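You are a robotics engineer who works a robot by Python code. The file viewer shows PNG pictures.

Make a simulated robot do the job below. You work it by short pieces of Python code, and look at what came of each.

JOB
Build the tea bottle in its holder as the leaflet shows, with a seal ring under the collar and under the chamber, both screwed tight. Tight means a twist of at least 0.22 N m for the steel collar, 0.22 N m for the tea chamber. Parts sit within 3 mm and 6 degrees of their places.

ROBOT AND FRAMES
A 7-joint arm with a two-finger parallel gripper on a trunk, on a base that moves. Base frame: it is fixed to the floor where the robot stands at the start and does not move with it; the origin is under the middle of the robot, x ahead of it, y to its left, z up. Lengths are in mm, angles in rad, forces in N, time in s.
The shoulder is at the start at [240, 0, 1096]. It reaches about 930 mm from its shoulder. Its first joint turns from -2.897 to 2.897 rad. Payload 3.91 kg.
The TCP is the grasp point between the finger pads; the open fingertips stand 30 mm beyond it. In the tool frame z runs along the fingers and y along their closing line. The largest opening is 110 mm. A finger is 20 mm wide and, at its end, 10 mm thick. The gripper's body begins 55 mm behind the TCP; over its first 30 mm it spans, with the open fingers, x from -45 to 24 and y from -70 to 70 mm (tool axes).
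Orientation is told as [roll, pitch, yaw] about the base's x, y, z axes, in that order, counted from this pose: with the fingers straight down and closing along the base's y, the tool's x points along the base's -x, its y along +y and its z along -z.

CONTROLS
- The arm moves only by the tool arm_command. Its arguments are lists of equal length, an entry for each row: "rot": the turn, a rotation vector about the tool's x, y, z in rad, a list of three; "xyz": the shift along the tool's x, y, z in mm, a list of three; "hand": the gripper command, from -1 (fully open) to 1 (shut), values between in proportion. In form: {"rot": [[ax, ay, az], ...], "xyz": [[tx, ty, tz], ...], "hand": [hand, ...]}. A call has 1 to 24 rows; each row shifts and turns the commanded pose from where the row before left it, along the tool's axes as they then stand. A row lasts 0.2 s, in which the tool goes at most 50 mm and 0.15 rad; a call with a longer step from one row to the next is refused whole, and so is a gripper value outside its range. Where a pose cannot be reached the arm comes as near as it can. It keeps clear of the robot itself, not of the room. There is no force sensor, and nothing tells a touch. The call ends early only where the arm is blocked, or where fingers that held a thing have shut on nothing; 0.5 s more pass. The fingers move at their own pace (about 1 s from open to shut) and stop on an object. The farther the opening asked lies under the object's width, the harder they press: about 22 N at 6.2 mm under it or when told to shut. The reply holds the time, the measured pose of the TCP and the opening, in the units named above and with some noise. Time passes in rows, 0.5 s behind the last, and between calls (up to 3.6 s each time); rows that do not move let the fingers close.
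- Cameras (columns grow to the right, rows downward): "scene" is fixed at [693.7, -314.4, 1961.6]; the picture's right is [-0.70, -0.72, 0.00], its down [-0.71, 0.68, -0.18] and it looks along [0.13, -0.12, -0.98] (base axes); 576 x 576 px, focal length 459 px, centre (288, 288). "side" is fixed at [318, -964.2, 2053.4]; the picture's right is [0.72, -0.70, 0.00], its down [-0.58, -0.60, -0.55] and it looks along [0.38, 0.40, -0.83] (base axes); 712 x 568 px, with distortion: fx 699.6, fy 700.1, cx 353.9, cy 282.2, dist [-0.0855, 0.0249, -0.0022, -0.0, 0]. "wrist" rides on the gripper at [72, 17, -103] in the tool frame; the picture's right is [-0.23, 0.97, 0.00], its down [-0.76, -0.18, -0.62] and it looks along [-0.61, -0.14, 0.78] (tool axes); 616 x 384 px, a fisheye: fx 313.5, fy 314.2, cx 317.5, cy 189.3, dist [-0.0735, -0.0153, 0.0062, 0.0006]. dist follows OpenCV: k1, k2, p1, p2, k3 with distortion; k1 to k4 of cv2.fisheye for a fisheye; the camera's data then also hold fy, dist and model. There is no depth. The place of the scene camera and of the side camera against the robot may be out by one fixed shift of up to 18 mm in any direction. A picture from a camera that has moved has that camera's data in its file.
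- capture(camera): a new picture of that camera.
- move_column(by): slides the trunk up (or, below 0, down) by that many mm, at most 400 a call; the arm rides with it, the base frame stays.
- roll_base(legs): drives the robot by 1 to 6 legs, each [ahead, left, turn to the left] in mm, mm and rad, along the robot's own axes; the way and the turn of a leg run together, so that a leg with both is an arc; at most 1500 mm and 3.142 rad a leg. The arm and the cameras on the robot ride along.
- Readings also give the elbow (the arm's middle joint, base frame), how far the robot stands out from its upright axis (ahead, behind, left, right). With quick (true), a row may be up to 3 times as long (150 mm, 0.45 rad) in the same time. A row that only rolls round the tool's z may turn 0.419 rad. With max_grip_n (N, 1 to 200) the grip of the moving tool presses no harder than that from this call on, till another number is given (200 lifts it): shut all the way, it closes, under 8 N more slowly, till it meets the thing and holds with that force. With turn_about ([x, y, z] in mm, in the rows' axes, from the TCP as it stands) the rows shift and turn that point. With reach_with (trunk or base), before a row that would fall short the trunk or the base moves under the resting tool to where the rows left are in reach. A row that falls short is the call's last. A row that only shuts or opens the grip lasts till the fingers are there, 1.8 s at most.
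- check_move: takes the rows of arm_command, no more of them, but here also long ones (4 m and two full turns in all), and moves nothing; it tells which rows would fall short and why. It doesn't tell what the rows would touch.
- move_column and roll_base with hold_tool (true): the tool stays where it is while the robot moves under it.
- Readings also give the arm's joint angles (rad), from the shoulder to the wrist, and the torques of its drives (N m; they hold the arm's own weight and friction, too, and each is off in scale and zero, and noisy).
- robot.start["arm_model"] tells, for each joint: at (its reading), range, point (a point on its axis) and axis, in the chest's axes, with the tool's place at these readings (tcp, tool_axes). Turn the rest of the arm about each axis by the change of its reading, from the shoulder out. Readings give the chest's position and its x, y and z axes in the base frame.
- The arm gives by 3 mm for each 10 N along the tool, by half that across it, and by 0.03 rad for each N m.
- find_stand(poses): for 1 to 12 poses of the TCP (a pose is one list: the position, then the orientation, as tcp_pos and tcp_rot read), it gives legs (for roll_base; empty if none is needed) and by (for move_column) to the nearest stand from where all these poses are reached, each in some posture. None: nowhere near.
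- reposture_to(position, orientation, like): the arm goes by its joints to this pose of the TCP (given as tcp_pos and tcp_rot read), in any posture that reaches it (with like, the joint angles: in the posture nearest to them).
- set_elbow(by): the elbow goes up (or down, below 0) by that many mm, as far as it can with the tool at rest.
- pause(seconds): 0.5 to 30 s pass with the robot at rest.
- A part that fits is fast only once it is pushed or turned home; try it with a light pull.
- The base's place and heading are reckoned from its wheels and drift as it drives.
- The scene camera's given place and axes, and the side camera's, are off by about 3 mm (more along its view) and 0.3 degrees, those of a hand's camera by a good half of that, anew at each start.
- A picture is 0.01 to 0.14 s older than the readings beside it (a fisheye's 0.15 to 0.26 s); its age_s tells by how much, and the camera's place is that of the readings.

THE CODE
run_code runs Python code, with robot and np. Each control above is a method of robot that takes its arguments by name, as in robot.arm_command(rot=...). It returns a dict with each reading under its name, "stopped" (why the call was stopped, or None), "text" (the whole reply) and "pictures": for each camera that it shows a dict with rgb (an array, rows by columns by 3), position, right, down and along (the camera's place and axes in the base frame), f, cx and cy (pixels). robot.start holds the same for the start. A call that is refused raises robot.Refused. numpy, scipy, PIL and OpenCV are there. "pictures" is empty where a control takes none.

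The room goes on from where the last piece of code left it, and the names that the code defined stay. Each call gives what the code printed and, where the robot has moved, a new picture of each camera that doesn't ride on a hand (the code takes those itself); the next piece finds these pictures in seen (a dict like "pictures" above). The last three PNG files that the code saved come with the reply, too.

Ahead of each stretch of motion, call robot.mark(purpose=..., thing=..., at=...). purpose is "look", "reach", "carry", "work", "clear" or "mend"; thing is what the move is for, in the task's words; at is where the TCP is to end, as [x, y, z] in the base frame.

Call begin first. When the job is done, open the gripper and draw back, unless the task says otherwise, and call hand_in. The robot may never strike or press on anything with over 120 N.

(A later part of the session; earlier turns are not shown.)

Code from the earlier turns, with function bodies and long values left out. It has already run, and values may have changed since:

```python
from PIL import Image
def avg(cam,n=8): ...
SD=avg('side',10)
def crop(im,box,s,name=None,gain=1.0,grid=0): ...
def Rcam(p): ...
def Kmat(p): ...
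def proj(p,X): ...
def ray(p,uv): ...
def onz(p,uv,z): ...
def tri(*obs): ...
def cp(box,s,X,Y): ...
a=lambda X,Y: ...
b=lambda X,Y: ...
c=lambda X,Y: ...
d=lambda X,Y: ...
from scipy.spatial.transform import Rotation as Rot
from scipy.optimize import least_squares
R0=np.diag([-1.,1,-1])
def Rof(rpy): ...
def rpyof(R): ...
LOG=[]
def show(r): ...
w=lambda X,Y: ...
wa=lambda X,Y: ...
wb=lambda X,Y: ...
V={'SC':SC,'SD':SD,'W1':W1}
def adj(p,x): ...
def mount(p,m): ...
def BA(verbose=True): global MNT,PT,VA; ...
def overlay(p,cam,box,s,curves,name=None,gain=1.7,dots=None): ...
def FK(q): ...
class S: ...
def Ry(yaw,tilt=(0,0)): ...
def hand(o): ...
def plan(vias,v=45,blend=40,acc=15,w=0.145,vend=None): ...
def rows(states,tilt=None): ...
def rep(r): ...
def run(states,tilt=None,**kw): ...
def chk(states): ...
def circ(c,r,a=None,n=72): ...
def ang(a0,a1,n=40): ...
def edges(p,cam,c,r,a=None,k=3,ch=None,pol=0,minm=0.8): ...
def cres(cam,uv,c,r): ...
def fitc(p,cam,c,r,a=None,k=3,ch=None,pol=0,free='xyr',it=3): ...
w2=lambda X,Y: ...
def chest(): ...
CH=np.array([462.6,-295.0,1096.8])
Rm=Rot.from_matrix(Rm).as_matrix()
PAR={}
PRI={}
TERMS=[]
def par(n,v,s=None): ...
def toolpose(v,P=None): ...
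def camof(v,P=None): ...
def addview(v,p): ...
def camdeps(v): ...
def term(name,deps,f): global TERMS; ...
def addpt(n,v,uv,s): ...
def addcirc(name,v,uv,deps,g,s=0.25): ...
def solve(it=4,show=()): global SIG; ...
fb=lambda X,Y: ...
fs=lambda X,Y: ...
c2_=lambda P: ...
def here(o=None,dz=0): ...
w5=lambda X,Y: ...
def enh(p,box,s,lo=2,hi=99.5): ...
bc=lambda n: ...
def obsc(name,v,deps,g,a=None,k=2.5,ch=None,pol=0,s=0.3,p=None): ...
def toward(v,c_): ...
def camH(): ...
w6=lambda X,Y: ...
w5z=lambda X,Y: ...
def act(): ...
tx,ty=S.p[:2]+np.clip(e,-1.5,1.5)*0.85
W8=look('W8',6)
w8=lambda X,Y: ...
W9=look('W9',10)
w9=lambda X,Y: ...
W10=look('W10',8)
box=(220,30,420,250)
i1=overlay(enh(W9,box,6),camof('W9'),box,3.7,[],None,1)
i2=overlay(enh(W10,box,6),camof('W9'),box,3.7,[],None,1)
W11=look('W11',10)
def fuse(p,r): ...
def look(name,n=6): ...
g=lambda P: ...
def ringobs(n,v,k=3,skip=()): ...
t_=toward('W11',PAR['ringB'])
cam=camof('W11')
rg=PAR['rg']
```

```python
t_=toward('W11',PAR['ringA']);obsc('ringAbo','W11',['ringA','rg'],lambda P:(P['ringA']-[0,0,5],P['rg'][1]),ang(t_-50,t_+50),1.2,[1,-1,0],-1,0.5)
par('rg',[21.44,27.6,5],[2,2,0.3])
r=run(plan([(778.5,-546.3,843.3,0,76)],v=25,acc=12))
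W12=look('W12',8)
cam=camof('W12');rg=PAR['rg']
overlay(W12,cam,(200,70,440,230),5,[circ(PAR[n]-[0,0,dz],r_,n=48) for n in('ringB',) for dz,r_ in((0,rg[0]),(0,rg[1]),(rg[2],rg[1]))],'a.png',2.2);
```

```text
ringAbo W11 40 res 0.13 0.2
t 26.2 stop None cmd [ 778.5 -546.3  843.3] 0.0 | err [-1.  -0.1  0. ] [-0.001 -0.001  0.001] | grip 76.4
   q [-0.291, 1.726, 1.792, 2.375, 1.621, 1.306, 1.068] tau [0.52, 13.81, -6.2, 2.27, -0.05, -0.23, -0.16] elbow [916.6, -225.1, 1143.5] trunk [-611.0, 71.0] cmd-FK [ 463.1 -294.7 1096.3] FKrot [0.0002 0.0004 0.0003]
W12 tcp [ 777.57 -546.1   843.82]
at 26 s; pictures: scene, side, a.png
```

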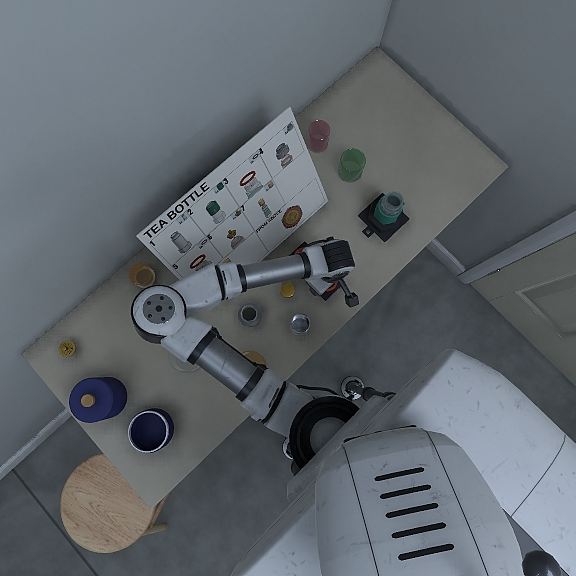

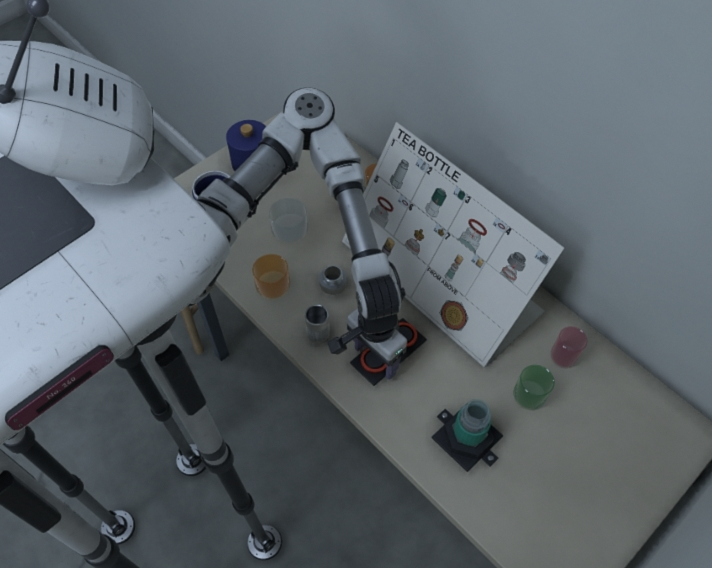

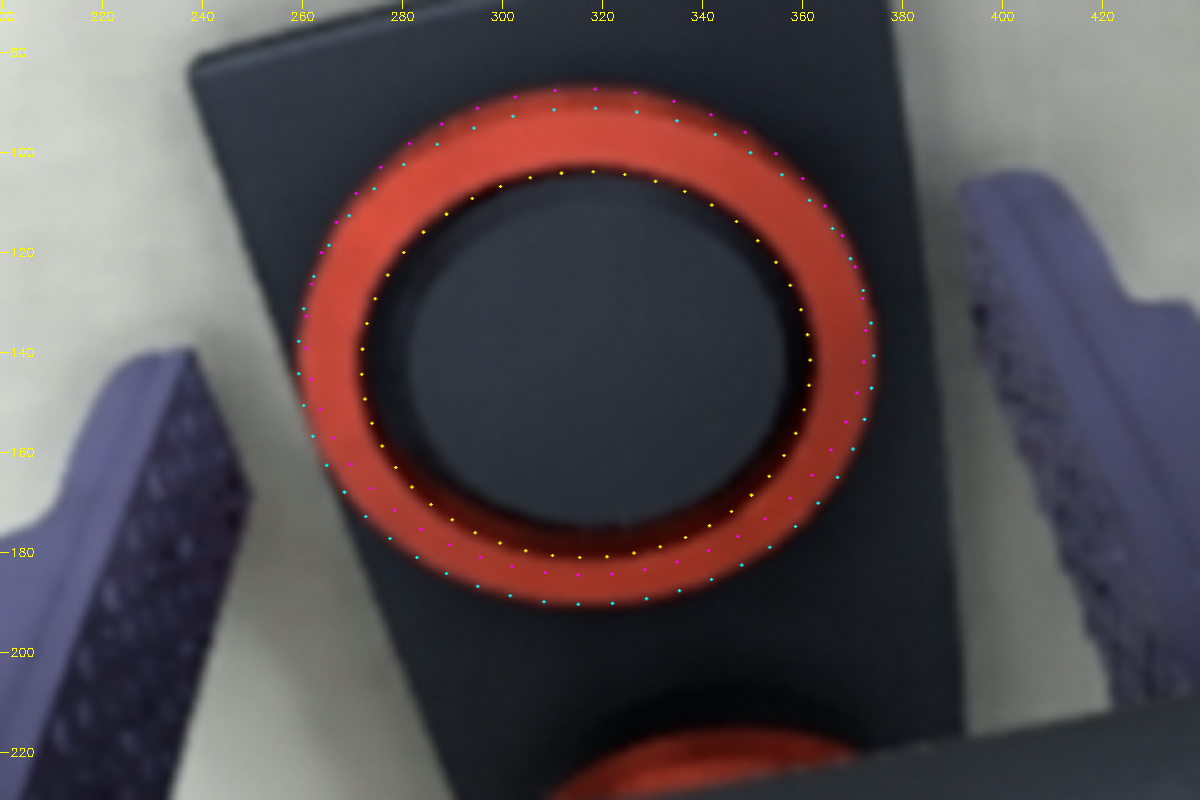

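```python
ringobs('ringB','W12');t_=toward('W12',PAR['ringB']);obsc('ringBti2','W12',['ringB','rg'],lambda P:(P['ringB'],P['rg'][0]),ang(t_+100,t_+260),2,[1,-1,0],1,0.35)
solve(2,['mount','ringB','rg','bxy','bnk','bsh'])
r=run([here(0)])
def ringinhand(p):
    ch_=camH();t_=166.7;RC=[1,-1,0];rg=PAR['rg'];x=np.array([0.5,0,-24.2])
    for k in(4,2):
        E=[(edges(p,ch_,x,rg[1],np.r_[ang(-55,55,24)],k,RC,-1),0,rg[1]),(edges(p,ch_,x,rg[0],ang(t_-80,t_+80),k,RC,1),0,rg[0]),(edges(p,ch_,x-[0,0,rg[2]],rg[1],ang(t_-55,t_+65),k,RC,-1),rg[2],rg[1]),(edges(p,ch_,x-[0,0,rg[2]],rg[0],ang(t_+115,t_+245),k,[0,1,1],-1),rg[2],rg[0])]
        s=least_squares(lambda x:np.concatenate([cres(ch_,uv,x-[0,0,dz],r_) for uv,dz,r_ in E]),x,loss='soft_l1',f_scale=0.3);x=s.x
    print('ring in hand',x.round(2),'rms',s.fun.std().round(2),[cres(ch_,uv,x-[0,0,dz],r_).mean().round(2) for uv,dz,r_ in E]);return x
if 50<r['grip_width']<58:
    robot.mark(purpose='carry',thing='seal ring',at=[795,-776,940])
    r=run(plan([(778.5,-546.3,915,0,0),(790,-690,1000,0,0),(794.6,-775.8,1000,0,0),(794.6,-775.8,966,0,0)],blend=[45,60,25]))
    W13=look('W13',14);rh=ringinhand(W13)
    box=(240,50,400,210)
    cs=[circ(*bc('bsh')(PAR)),circ(*bc('bnk')(PAR)),circ(*bc('bni')(PAR))]
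    i1=overlay(enh(W13,box,6),camof('W13'),box,4.6,[],None,1);i2=overlay(enh(W13,box,6),camof('W13'),box,4.6,cs,None,1)
    Image.fromarray(np.hstack([i1,i2])).save('a.png')
```

```text
ringBto W12 40 res -0.11 0.24
  ringBti W12 40 res -0.91 0.17
  ringBbo W12 40 res 0.06 0.33
  ringBti2 W12 40 res -0.71 0.21
chi2 231.2 worst [('hx1@W9', 19.7), ('ringBti2@W11', 15.5), ('prior eW6', 8.8), ('bsh@W5', 8.7), ('slo@W3', 8.3), ('bsh@W6', 7.7)]
   mount [ 1.0934 -0.1111 -0.968  -0.0038 -0.003   0.0008] +- [0.6363 0.2983 1.0708 0.001  0.0013 0.0011]
   ringB [ 778.16 -546.41  820.05] +- [0.68 0.3  1.22]
   rg [21.56 27.41  4.7 ] +- [0.09 0.12 0.23]
   bxy [ 794.67 -775.61] +- [0.68 0.31]
   bnk [928.73  20.78] +- [1.27 0.27]
   bsh [906.09  25.97] +- [1.35 0.2 ]
t 27.6 stop None cmd [ 778.5 -546.3  843.3] 0.0 | err [-0.9 -0.2  0.1] [-0.001 -0.001  0.001] | grip 53.8
   q [-0.291, 1.726, 1.792, 2.375, 1.621, 1.306, 1.068] tau [0.53, 13.96, -6.24, 2.23, -0.11, -0.16, -0.14] elbow [916.6, -225.1, 1143.5] trunk [-611.0, 71.0] cmd-FK [ 463.1 -294.7 1096.3] FKrot [0.0002 0.0004 0.0003]
t 30.1 stop None cmd [ 794.6 -775.8  966. ] 0.0 | err [-1.5  0.6  1. ] [-0.003 -0.001  0.001] | grip 53.8
   q [0.286, 1.829, 1.618, 1.656, 1.318, 1.503, 1.215] tau [-0.03, 18.58, -7.84, 0.97, -0.1, -0.18, -0.13] elbow [885.7, -427.2, 1187.8] trunk [-611.0, 71.0] cmd-FK [ 463.6 -294.4 1096.1] FKrot [-0.0009 -0.0008 -0.0007]
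W13 tcp [ 793.29 -775.83  966.73]
ring in hand [  0.26  -0.38 -21.61] rms 0.68 [np.float64(0.86), np.float64(-0.86), np.float64(0.4), np.float64(-0.42)]
at 30 s; pictures: scene, side, a.png
```

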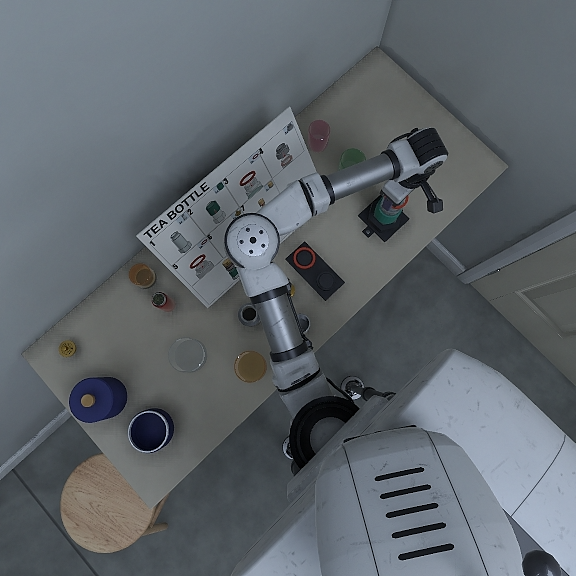

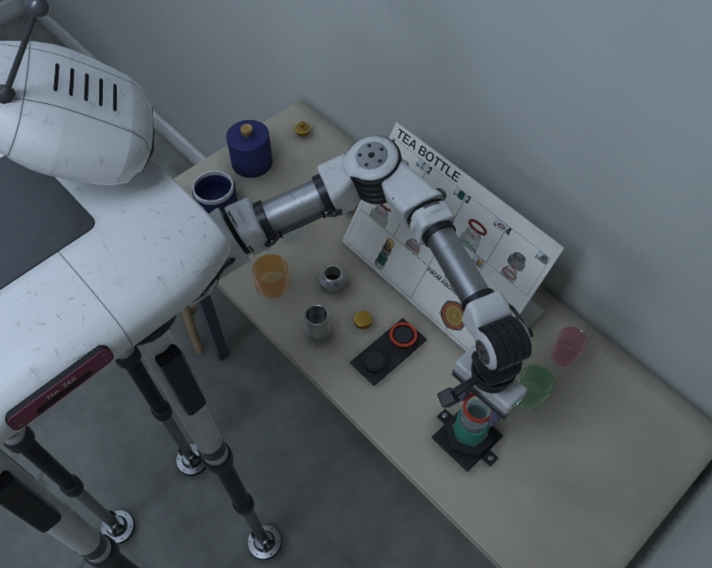

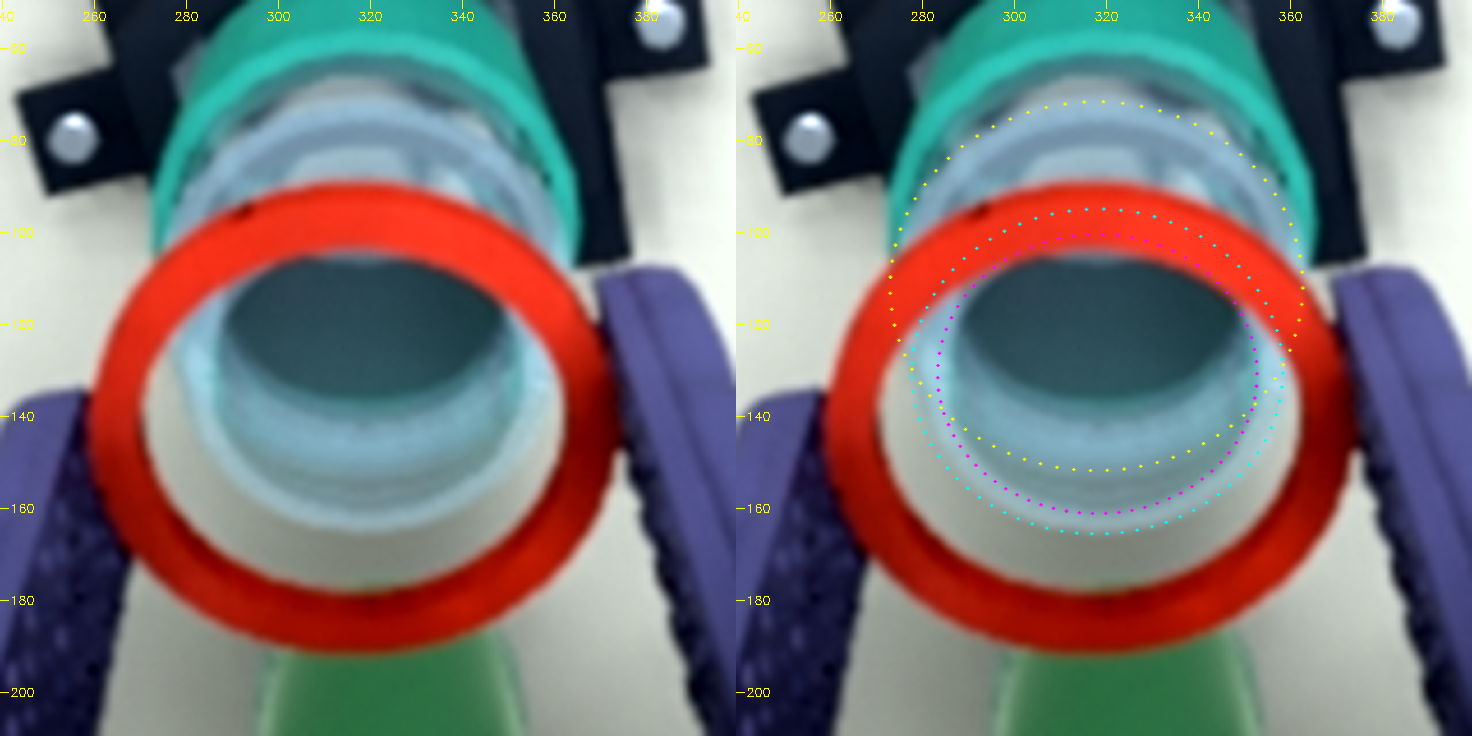

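```python
def lin(p):
    q=dict(p);q['fl']=255*(p['fl']/255)**2.2*4;return q
def ringinhand(p,z=-23.8):
    p=lin(p);ch_=camH();t_=166.7;rg=PAR['rg'];x=np.array([0.8,-0.3,22,27])
    for k in(4,2):
        c_=np.r_[x[:2],z];dn=np.array([0,0,rg[2]]);G=[0,1,0]
        E=[(edges(p,ch_,c_,x[3],np.r_[ang(-70,45,30)],k,G,1),0,3),(edges(p,ch_,c_,x[2],ang(t_-75,t_+75),k,G,-1),0,2),(edges(p,ch_,c_-dn,x[3],ang(t_-65,t_+65),k,G,1),1,3),(edges(p,ch_,c_-dn,x[2],ang(t_+100,t_+260),k,G,-1),1,2)]
        s=least_squares(lambda x:np.concatenate([cres(ch_,uv,np.r_[x[:2],z]-dn*dz,x[j]) for uv,dz,j in E if len(uv)]),x,loss='soft_l1',f_scale=0.3);x=s.x
    print('ring in hand',x.round(2),'rms',s.fun.std().round(2));return np.r_[x[:2],z]
rh=ringinhand(W13)
w13=lambda X,Y:cp((240,50),4.6,X,Y)
for n,u,s in[('screw',w13(661,22),.5),('screw2',w13(74,138),.4)]: addpt(n,'W13',u,s)
for v in('W6','W13'):
    t_=toward(v,PAR['bxy'])
    obsc('bnk',v,['bxy','bnk'],bc('bnk'),ang(t_+105,t_+255),k=3,ch=[-1,0,1],pol=-1,s=0.4,p=lin(V[v]))
    obsc('bni',v,['bxy','bni'],bc('bni'),ang(t_+100,t_+260),k=2.5,ch=[1,1,1],pol=1,s=0.4,p=lin(V[v]))
    obsc('bsh',v,['bxy','bsh'],bc('bsh'),ang(t_-45,t_+45) if v=='W6' else ang(t_-70,t_+70),k=3,ch=[-1,0,1.3],pol=-1,p=lin(V[v]))
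g=lambda P:(np.r_[P['sl3'],P['bft'][0]+P['sl'][2]],P['sl'][0]);obsc('sli','W13',['sl3','bft','sl'],g,ang(115,220),k=3,ch=[-1,1,0],pol=1)
solve(2,['mount','bxy','sl3','bnk','bni','bsh','eW13'])
t,R=toolpose('W13');e=PAR['bxy']-(t+R@R0@rh)[:2];print('need',e,t)
fitc(lin(W13),camof('W13'),*bc('bnk')(PAR),a=ang(t_+105,t_+255),ch=[-1,0,1],pol=-1,free='xy')
fitc(lin(W13),camof('W13'),*bc('bni')(PAR),a=ang(t_+100,t_+260),ch=[1,1,1],pol=1,free='xy',k=2)
fitc(lin(W8),camof('W8'),*bc('bnk')(PAR),a=ang(t_+100,t_+260),ch=[1,1,1],pol=-1,free='xyr');
```

```text
ring in hand [ 1.2  -0.56 22.18 27.61] rms 0.37
  bnk W6 40 res 0.21 0.31
  bni W6 40 res -0.04 0.32
  bsh W6 40 res 0.21 0.38
  bnk W13 40 res 0.74 0.87
  bni W13 40 res 0.35 0.82
  bsh W13 36 res -0.08 0.97
  sli W13 40 res -0.34 0.54
chi2 302.0 worst [('bsh@W13', 47.8), ('hx1@W9', 18.9), ('ringBti2@W11', 16.4), ('bsh@W5', 12.6), ('bsh@W6', 9.6), ('prior eW6', 8.5)]
   mount [ 1.1378 -0.1138 -1.0045 -0.0039 -0.0032  0.0009] +- [0.6354 0.2967 1.0697 0.0009 0.0013 0.0011]
   bxy [ 794.6  -775.47] +- [0.67 0.29]
   sl3 [ 794.72 -775.41] +- [0.69 0.31]
   bnk [929.    20.59] +- [1.22 0.2 ]
   bni [929.14  17.8 ] +- [1.22 0.19]
   bsh [905.16  25.62] +- [1.3  0.16]
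   eW13 [ 0.0531 -0.4972  0.2847 -0.0003 -0.0001  0.    ] +- [0.1885 0.1746 0.2603 0.0008 0.0008 0.0008]
need [0.0317086  1.45665547] [ 793.34465402 -776.32828881  967.01693092]
  fit [ 794.54 -775.34  929.     20.59] n 39 rms 0.19
  fit [ 794.65 -775.43  929.14   17.8 ] n 40 rms 0.24
  fit [ 794.28 -775.42  929.     20.54] n 40 rms 0.09
at 30 s; pictures: none, as the robot has not moved
```

```python
tx,ty=S.p[0]-0.2,S.p[1]+1.4
r=run([(tx,ty,z,0,0) for z in(963,960,957,954,950,946,943,941)])
W14=look('W14',14);rh=ringinhand(W14)
box=(240,65,400,225)
cs=[circ(*bc('bsh')(PAR)),circ(*bc('bnk')(PAR)),circ(*bc('bni')(PAR)),circ(np.r_[PAR['bxy'],909],20.5)]
i1=overlay(enh(W14,box,6),camof('W14'),box,4.6,[],None,1);i2=overlay(enh(W14,box,6),camof('W14'),box,4.6,cs,None,1)
Image.fromarray(np.hstack([i1,i2])).save('a.png')
box=(240,100,400,250)
cs=[circ(*bc('bsh')(PAR)),circ(*bc('bnk')(PAR)),circ(*bc('bni')(PAR)),circ(np.r_[PAR['bxy'],909],20.5),circ(np.r_[PAR['bxy'],909],25.6)]
i1=overlay(enh(W9,box,6),camof('W9'),box,4.6,[],None,1);i2=overlay(enh(W9,box,6),camof('W9'),box,4.6,cs,None,1)
Image.fromarray(np.hstack([i1,i2])).save('b.png')
```

```text
t 32.1 stop None cmd [ 794.4 -774.4  941. ] 0.0 | err [-0.3 -1.4 -0.3] [-0.001 -0.001  0.001] | grip 53.8
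   q [0.284, 1.798, 1.651, 1.67, 1.353, 1.47, 1.206] tau [0.99, 18.55, -7.66, 0.92, -0.03, -0.23, -0.17] elbow [890.1, -429.4, 1171.2] trunk [-611.0, 71.0] cmd-FK [ 462.  -294.2 1096.1] FKrot [-0.0011 -0.0012  0.0017]
W14 tcp [ 794.12 -775.36  941.42]
ring in hand [ 1.2  -0.62 22.17 27.51] rms 0.35
at 32 s; pictures: scene, side, a.png, b.png
```

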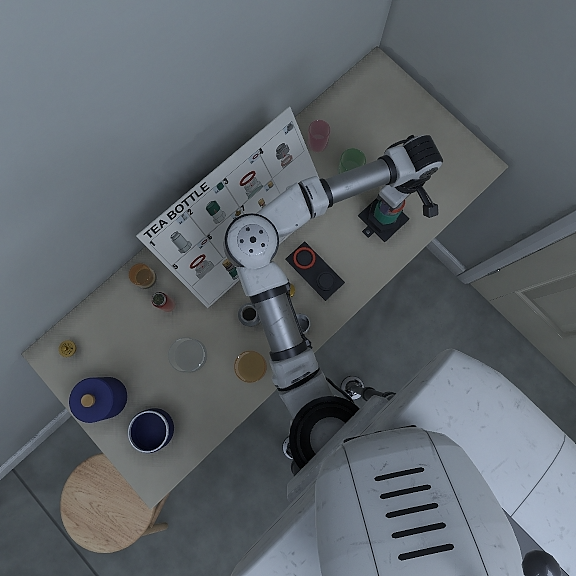

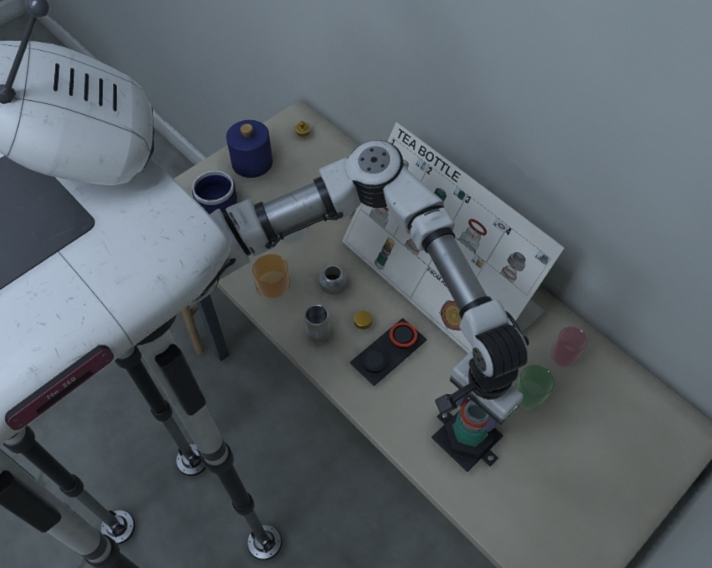

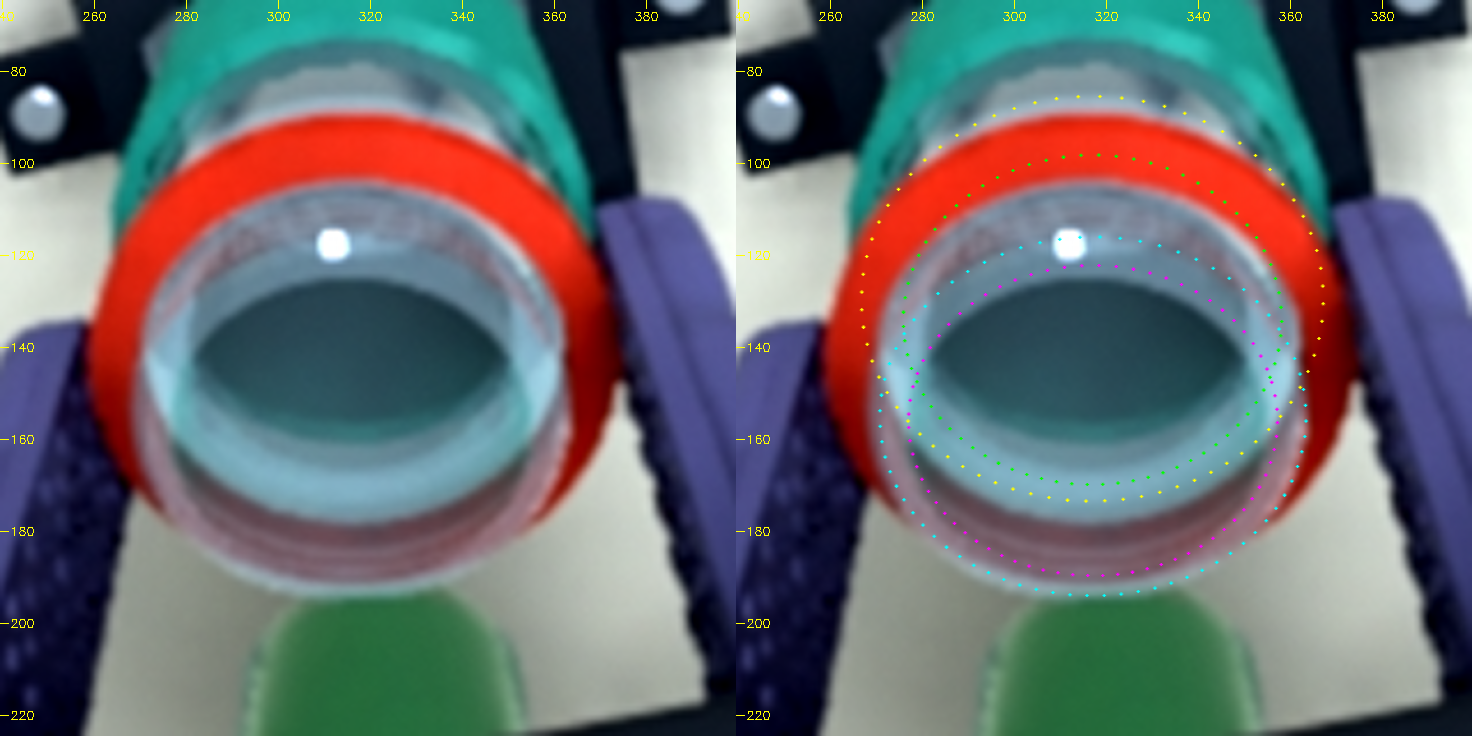

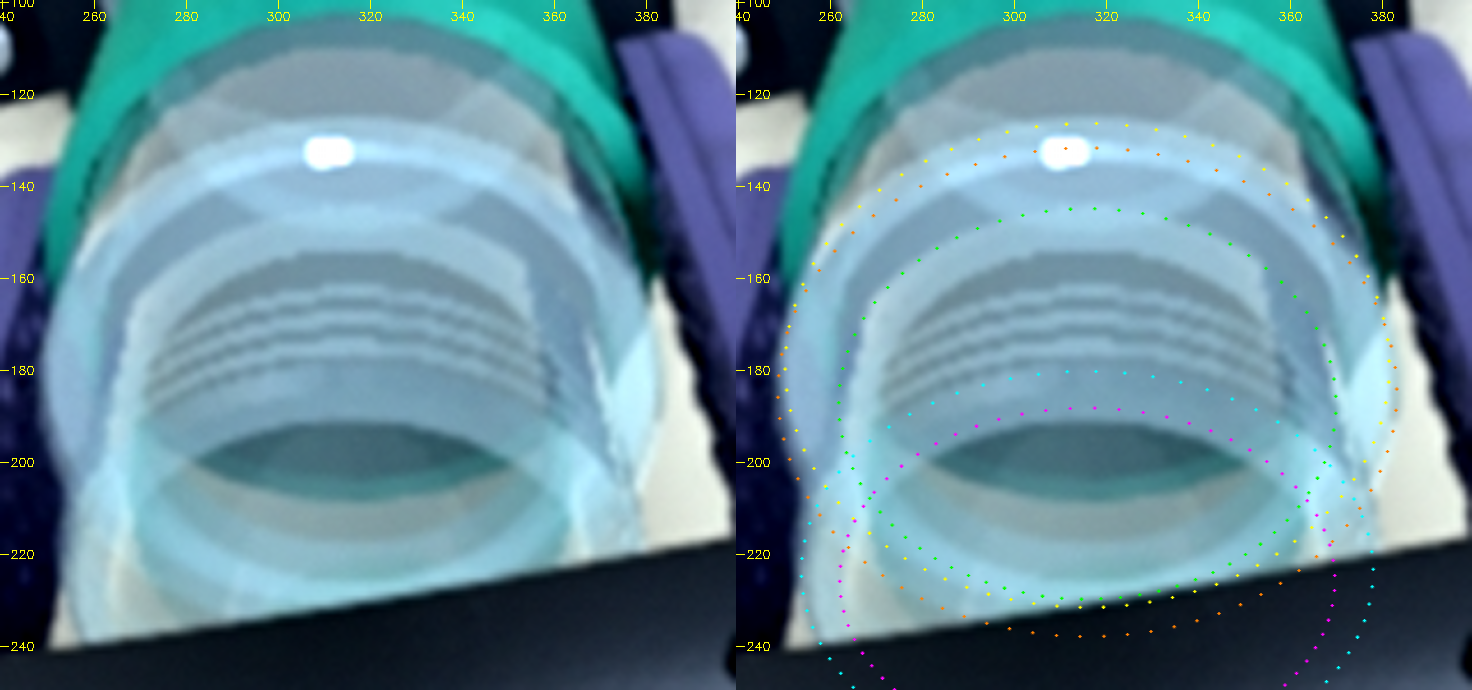

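```python
t_=toward('W14',PAR['bxy']);addpt('screw2','W14',cp((240,65),4.6,39,114),.5)
obsc('bnk','W14',['bxy','bnk'],bc('bnk'),np.r_[ang(t_+95,t_+125,12),ang(t_+235,t_+265,12)],k=2,ch=[0,0,1],pol=-1,s=0.4,p=lin(W14))
tx,ty=794.0,-774.3
r=run([(tx,ty,938.5,0,0),(tx,ty,937,0,0),(tx,ty,937,0,70)])
W15=look('W15',8)
box=(230,65,410,235)
i1=overlay(enh(W15,box,6),camof('W15'),box,4.6,[circ(np.r_[PAR['bxy'],913.7],27.3),circ(np.r_[PAR['bxy'],909],27.3)],'a.png',1)
```

```text
bnk W14 23 res -0.43 0.79
t 33.6 stop None cmd [ 794.  -774.3  937. ] 0.0 | err [-0.8  1.5 -0.6] [-0.001 -0.001 -0.001] | grip 69.7
   q [0.284, 1.792, 1.656, 1.676, 1.358, 1.464, 1.203] tau [0.98, 18.9, -7.74, 0.68, -0.16, -0.08, -0.13] elbow [892.4, -427.6, 1171.3] trunk [-611.0, 71.0] cmd-FK [ 463.3 -294.7 1096.6] FKrot [-0.0007  0.0008 -0.0005]
W15 tcp [ 793.06 -773.96  937.09]
at 34 s; pictures: scene, side, a.png
```

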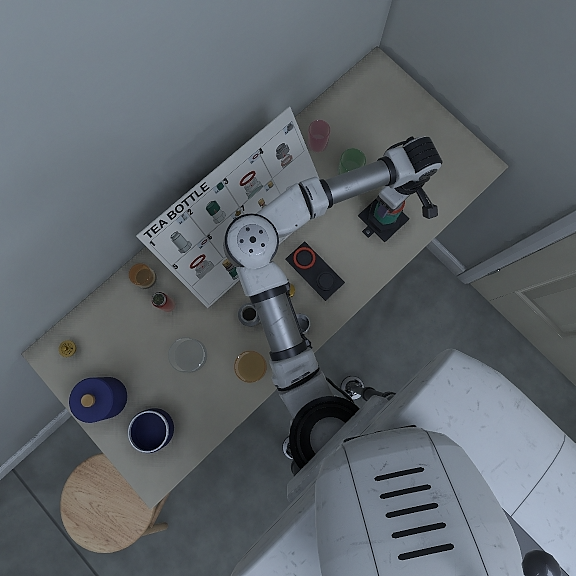

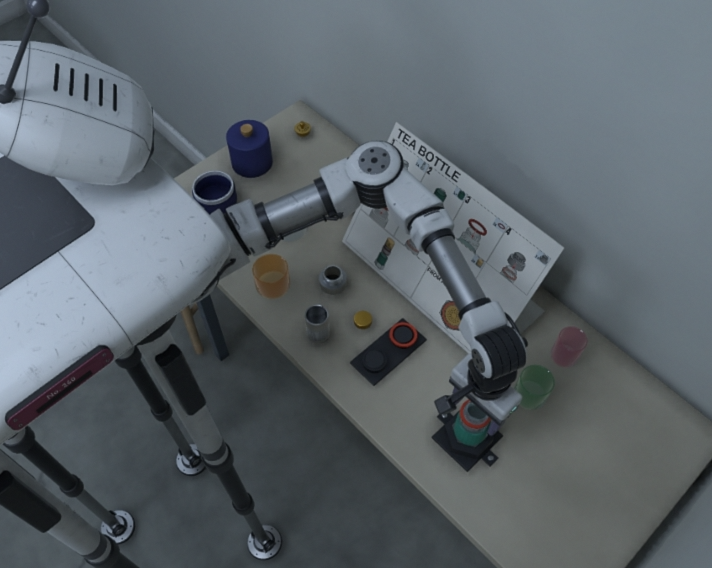

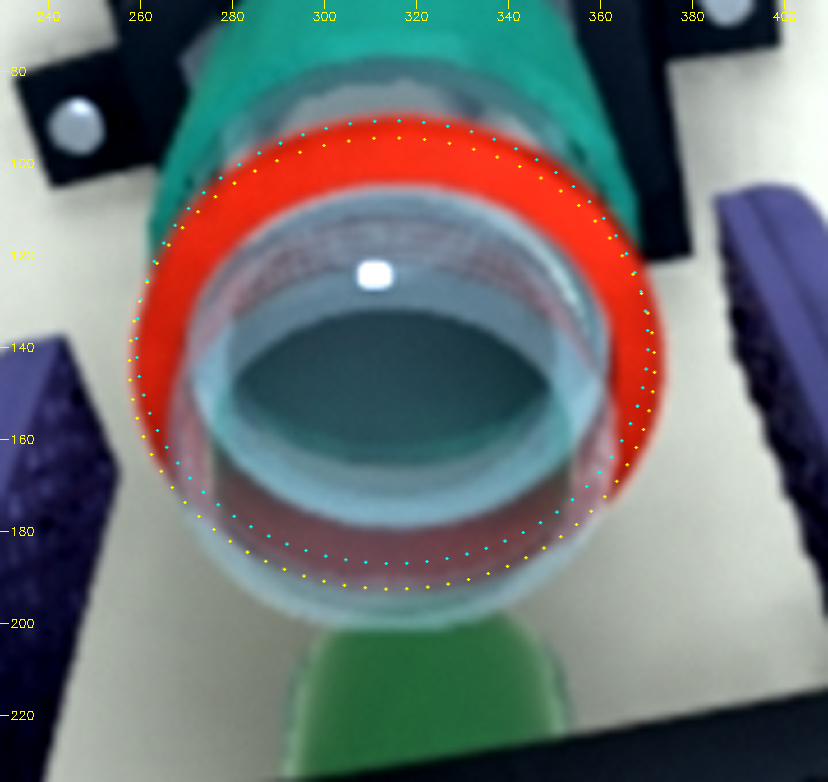

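```python
robot.mark(purpose='reach',thing='steel collar',at=[851,-348,833])
st=plan([(794,-774.3,995,0,72),(850,-400,960,1.9,80),(851.5,-348.2,900,2.0,80)],blend=[28,60])
if 'every row' in chk(st):
    r=run(st)
    W16=look('W16',10)
    crop(W16['fl'],(0,0,616,260),2.4,'c.png',1.9,50)
    ct=PAR['collar top'];box=(255,35,385,165)
    cs=[circ(ct,17),circ(ct,20.5),circ(ct-[0,0,15],29),circ(ct-[0,0,35],29)]
    i1=overlay(enh(W16,box,6),camof('W16'),box,5.6,[],None,1);i2=overlay(enh(W16,box,6),camof('W16'),box,5.6,cs,None,1)
    Image.fromarray(np.hstack([i1,i2])).save('a.png')
```

```text
18 rows: every row is in reach
t 37.7 stop None cmd [ 851.5 -348.2  900. ] 2.0 | err [0.  0.3 0. ] [-0.005  0.001 -0.004] | grip 79.0
   q [-1.068, 1.852, 1.63, 2.503, 1.445, 1.307, -0.265] tau [-0.34, 13.25, -5.92, 1.54, -0.19, -0.08, -0.12] elbow [762.5, -6.5, 1195.0] trunk [-611.0, 71.0] cmd-FK [ 463.5 -294.9 1095.3] FKrot [-0.0044  0.0008 -0.0033]
W16 tcp [ 851.36 -347.97  900.81]
at 38 s; pictures: scene, side, c.png, a.png
```

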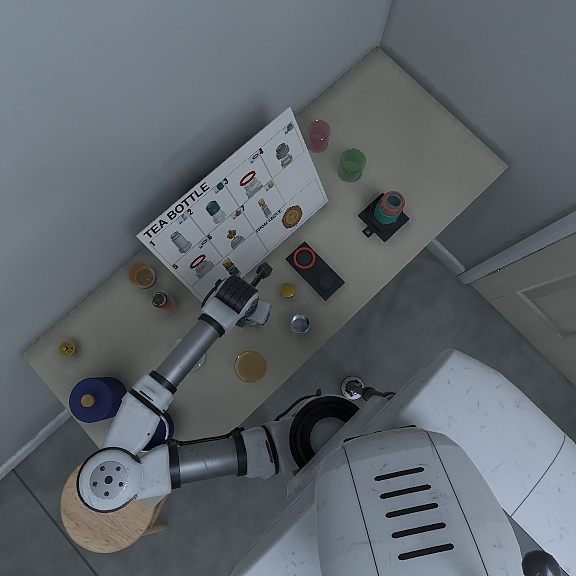

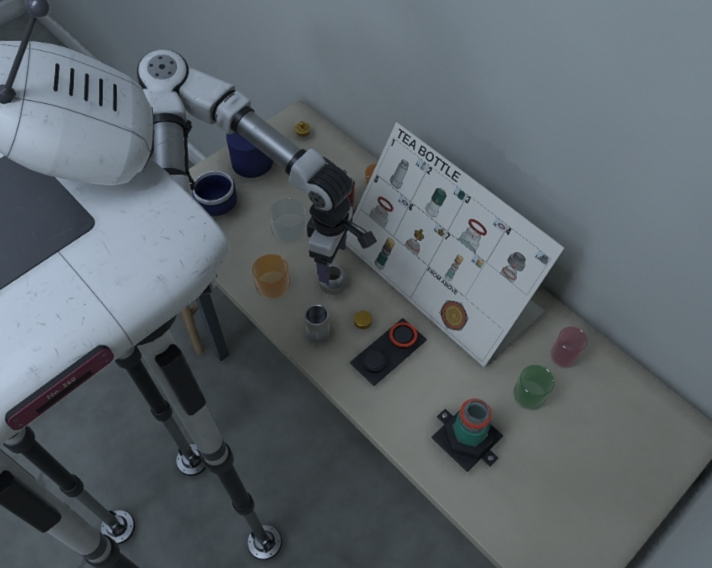

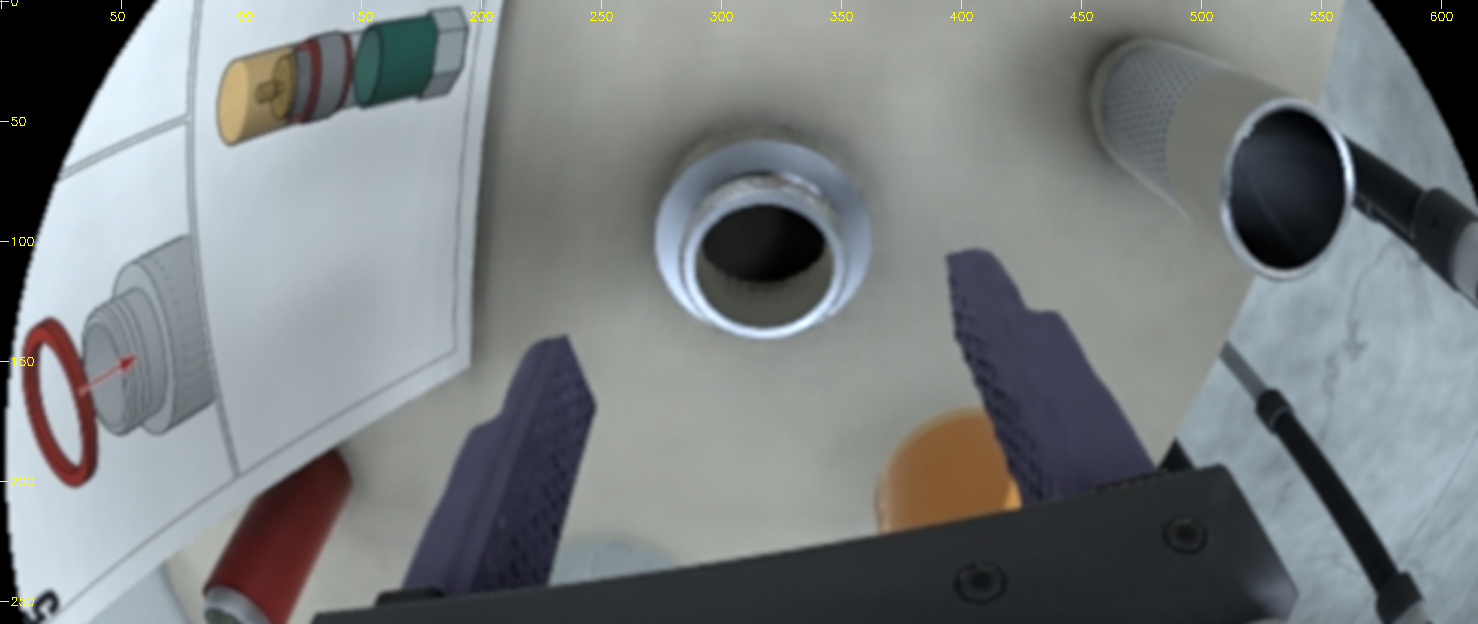

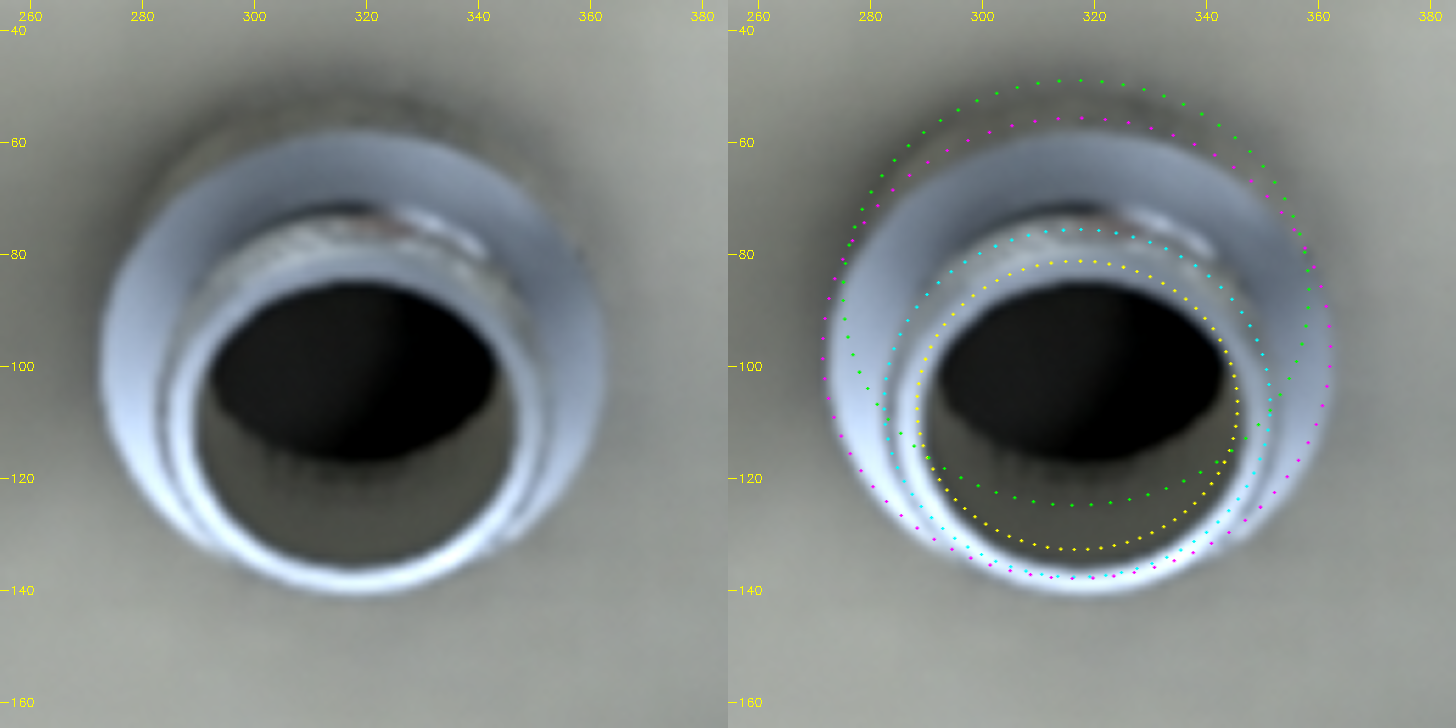

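```python
par('co',[16.8,19.3,28.5,18,38])  # bore, neck, skirt radius; neck height; full height
PRI['co']=(PAR['co'].copy(),np.array([3,3,3,5,5.]))
gci=lambda P:(P['collar top'],P['co'][0]);gco=lambda P:(P['collar top'],P['co'][1]);gcs=lambda P:(P['collar top']-[0,0,P['co'][3]],P['co'][2]);gcb=lambda P:(P['collar top']-[0,0,P['co'][4]],P['co'][2])
dc=['collar top','co']
addpt('collar top','W16',cp((255,35),5.6,357,424),1.5);addpt('leaf bl','W16',w2(470,367),1.2)
solve(1,['collar top'])
t_=toward('W16',PAR['collar top'])
for k in(3,2):
    obsc('ci','W16',dc,gci,None,k,[0,0,1],1,p=lin(W16));obsc('cs','W16',dc,gcs,ang(t_-135,t_+135),k,[-1,0,1],-1,p=lin(W16));obsc('co','W16',dc,gco,ang(t_+145,t_+215),k,[0,0,1],-1,p=lin(W16))
    t2=toward('W11',PAR['collar top']);obsc('ci','W11',dc,gci,None,2,[0,0,1],1,0.4,p=lin(W11));obsc('cs','W11',dc,gcs,ang(t2-100,t2+100),k,[-1,0,1],-1,0.4,p=lin(W11))
    solve(2,['mount','collar top','co','bxy','bnk','leaf bl'])
cs=[circ(*g(PAR),n=48) for g in(gci,gco,gcs,gcb)]
i1=overlay(W11,camof('W11'),(505,100,590,185),8.4,cs,None,1.9);i2=overlay(SD,camof('SD'),(308,254,359,305),14,cs)
Image.fromarray(np.hstack([i1,i2])).save('a.png')
crop(W16['fl'],(75,0,210,75),9,'b.png',2.0);
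```

```text
chi2 347.4 worst [('bsh@W13', 49.5), ('bnk@W14', 30.2), ('hx1@W9', 18.9), ('ringBti2@W11', 16.3), ('bsh@W5', 12.7), ('bsh@W6', 9.5)]
   collar top [ 850.47 -347.98  834.96] +- [0.61 0.63 1.29]
  ci W16 69 res -1.13 1.26
  cs W16 40 res -0.23 1.29
  co W16 40 res -2.21 0.15
  ci W11 72 res -0.68 0.3
  cs W11 40 res 0.18 0.58
chi2 323.2 worst [('bsh@W13', 49.6), ('hx1@W9', 18.8), ('ringBti2@W11', 16.2), ('bsh@W5', 12.8), ('bsh@W6', 9.6), ('slo@W3', 8.5)]
   mount [ 2.251   0.1915 -2.757  -0.004  -0.003   0.0008] +- [0.3486 0.2704 0.6602 0.0009 0.0013 0.001 ]
   collar top [ 850.38 -347.41  835.46] +- [0.31 0.38 0.8 ]
   co [17.63 19.8  28.99 16.97 38.  ] +- [0.09 0.16 0.12 0.29 5.  ]
   bxy [ 793.47 -775.19] +- [0.4  0.25]
   bnk [930.61  20.7 ] +- [0.88 0.17]
   leaf bl [ 938.06 -283.67  803.87] +- [0.56 0.55 0.99]
  ci W16 72 res -0.0 0.11
  cs W16 40 res -0.02 0.13
  co W16 40 res -0.0 0.07
  ci W11 72 res -0.08 0.3
  cs W11 40 res 0.03 0.27
chi2 321.6 worst [('bsh@W13', 49.5), ('hx1@W9', 18.8), ('ringBti2@W11', 16.2), ('bsh@W5', 12.8), ('bsh@W6', 9.6), ('slo@W3', 8.5)]
   mount [ 2.2345  0.1851 -2.743  -0.004  -0.003   0.0008] +- [0.3486 0.2703 0.6601 0.0009 0.0013 0.001 ]
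   collar top [ 850.37 -347.41  835.45] +- [0.31 0.38 0.8 ]
   co [17.65 19.81 28.99 16.94 38.  ] +- [0.09 0.15 0.12 0.29 5.  ]
   bxy [ 793.48 -775.2 ] +- [0.4  0.25]
   bnk [930.6   20.69] +- [0.88 0.17]
   leaf bl [ 938.07 -283.67  803.86] +- [0.56 0.55 0.99]
at 38 s; pictures: a.png, b.png
```

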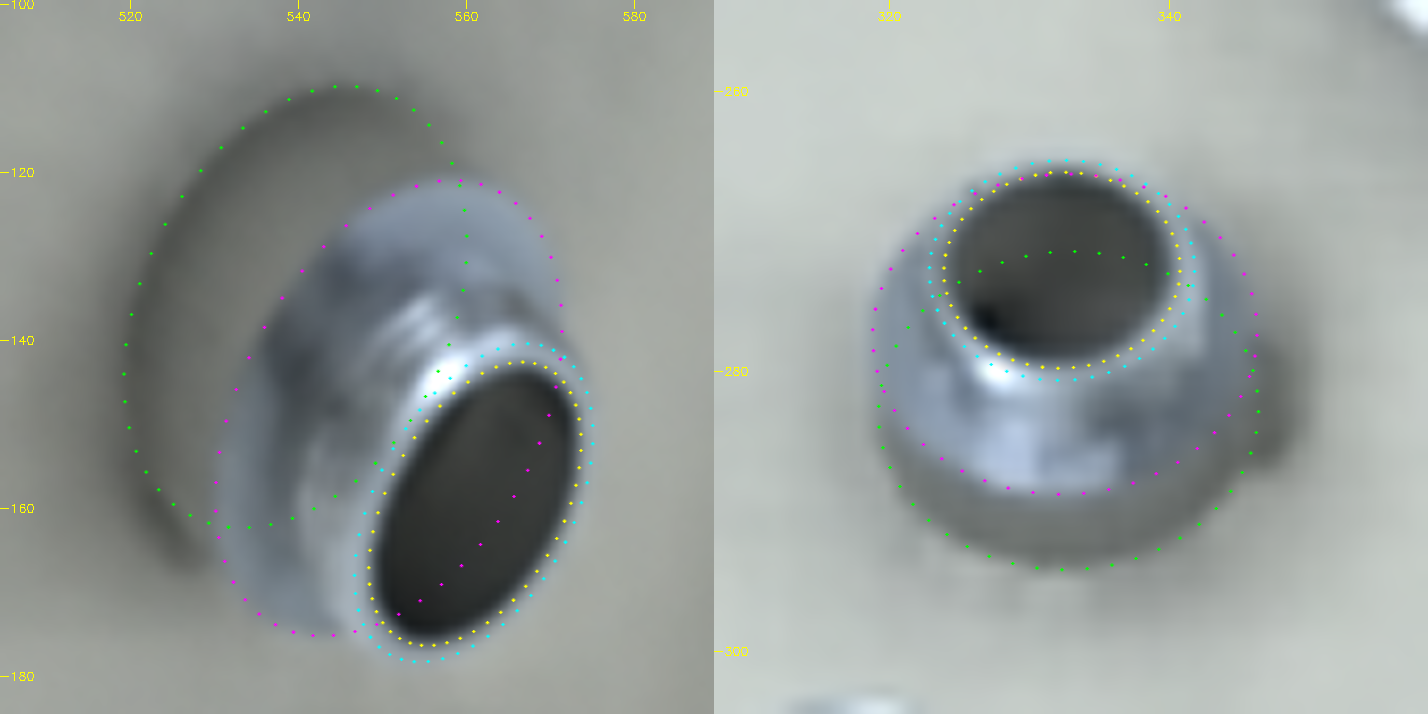

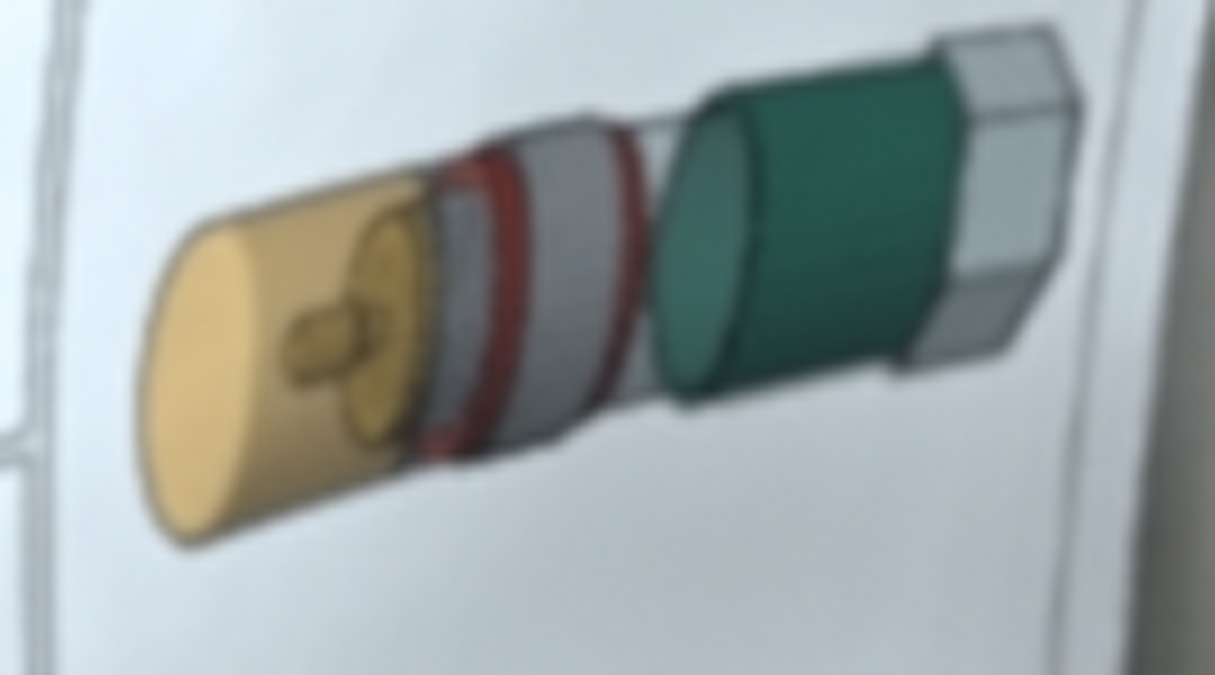

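```python
TERMS=[t for t in TERMS if t[0] not in('bsh@W13','hx1@W9','ringBti2@W11','ringBti2@W12')]
r=run(plan([(850.5,-347.5,833.2,2.0,80)],v=25,acc=12))
W17=look('W17',10)
t_=toward('W17',PAR['collar top'])
x1,_=fitc(lin(W17),camof('W17'),*gci(PAR),ch=[0,0,1],pol=1,k=5)
box=(235,60,400,215)
cs=[circ(*g(PAR),n=48) for g in(gci,gco,gcs,gcb)]
overlay(enh(W17,box,6),camof('W17'),box,5.6,cs,'a.png',1);
```

```text
t 39.1 stop None cmd [ 850.5 -347.5  833.2] 2.0 | err [1.  0.8 1.3] [-0.004 -0.001 -0.004] | grip 79.0
   q [-1.012, 1.772, 1.852, 2.489, 1.669, 1.236, -0.319] tau [0.25, 12.94, -5.49, 2.68, -0.02, -0.29, -0.18] elbow [780.6, -11.5, 1160.2] trunk [-611.0, 71.0] cmd-FK [ 463.2 -295.4 1095.8] FKrot [-0.0051  0.0014 -0.0038]
W17 tcp [ 850.7  -346.91  834.15]
  fit [ 850.49 -347.1   835.45   17.56] n 72 rms 0.14
at 39 s; pictures: scene, side, a.png
```

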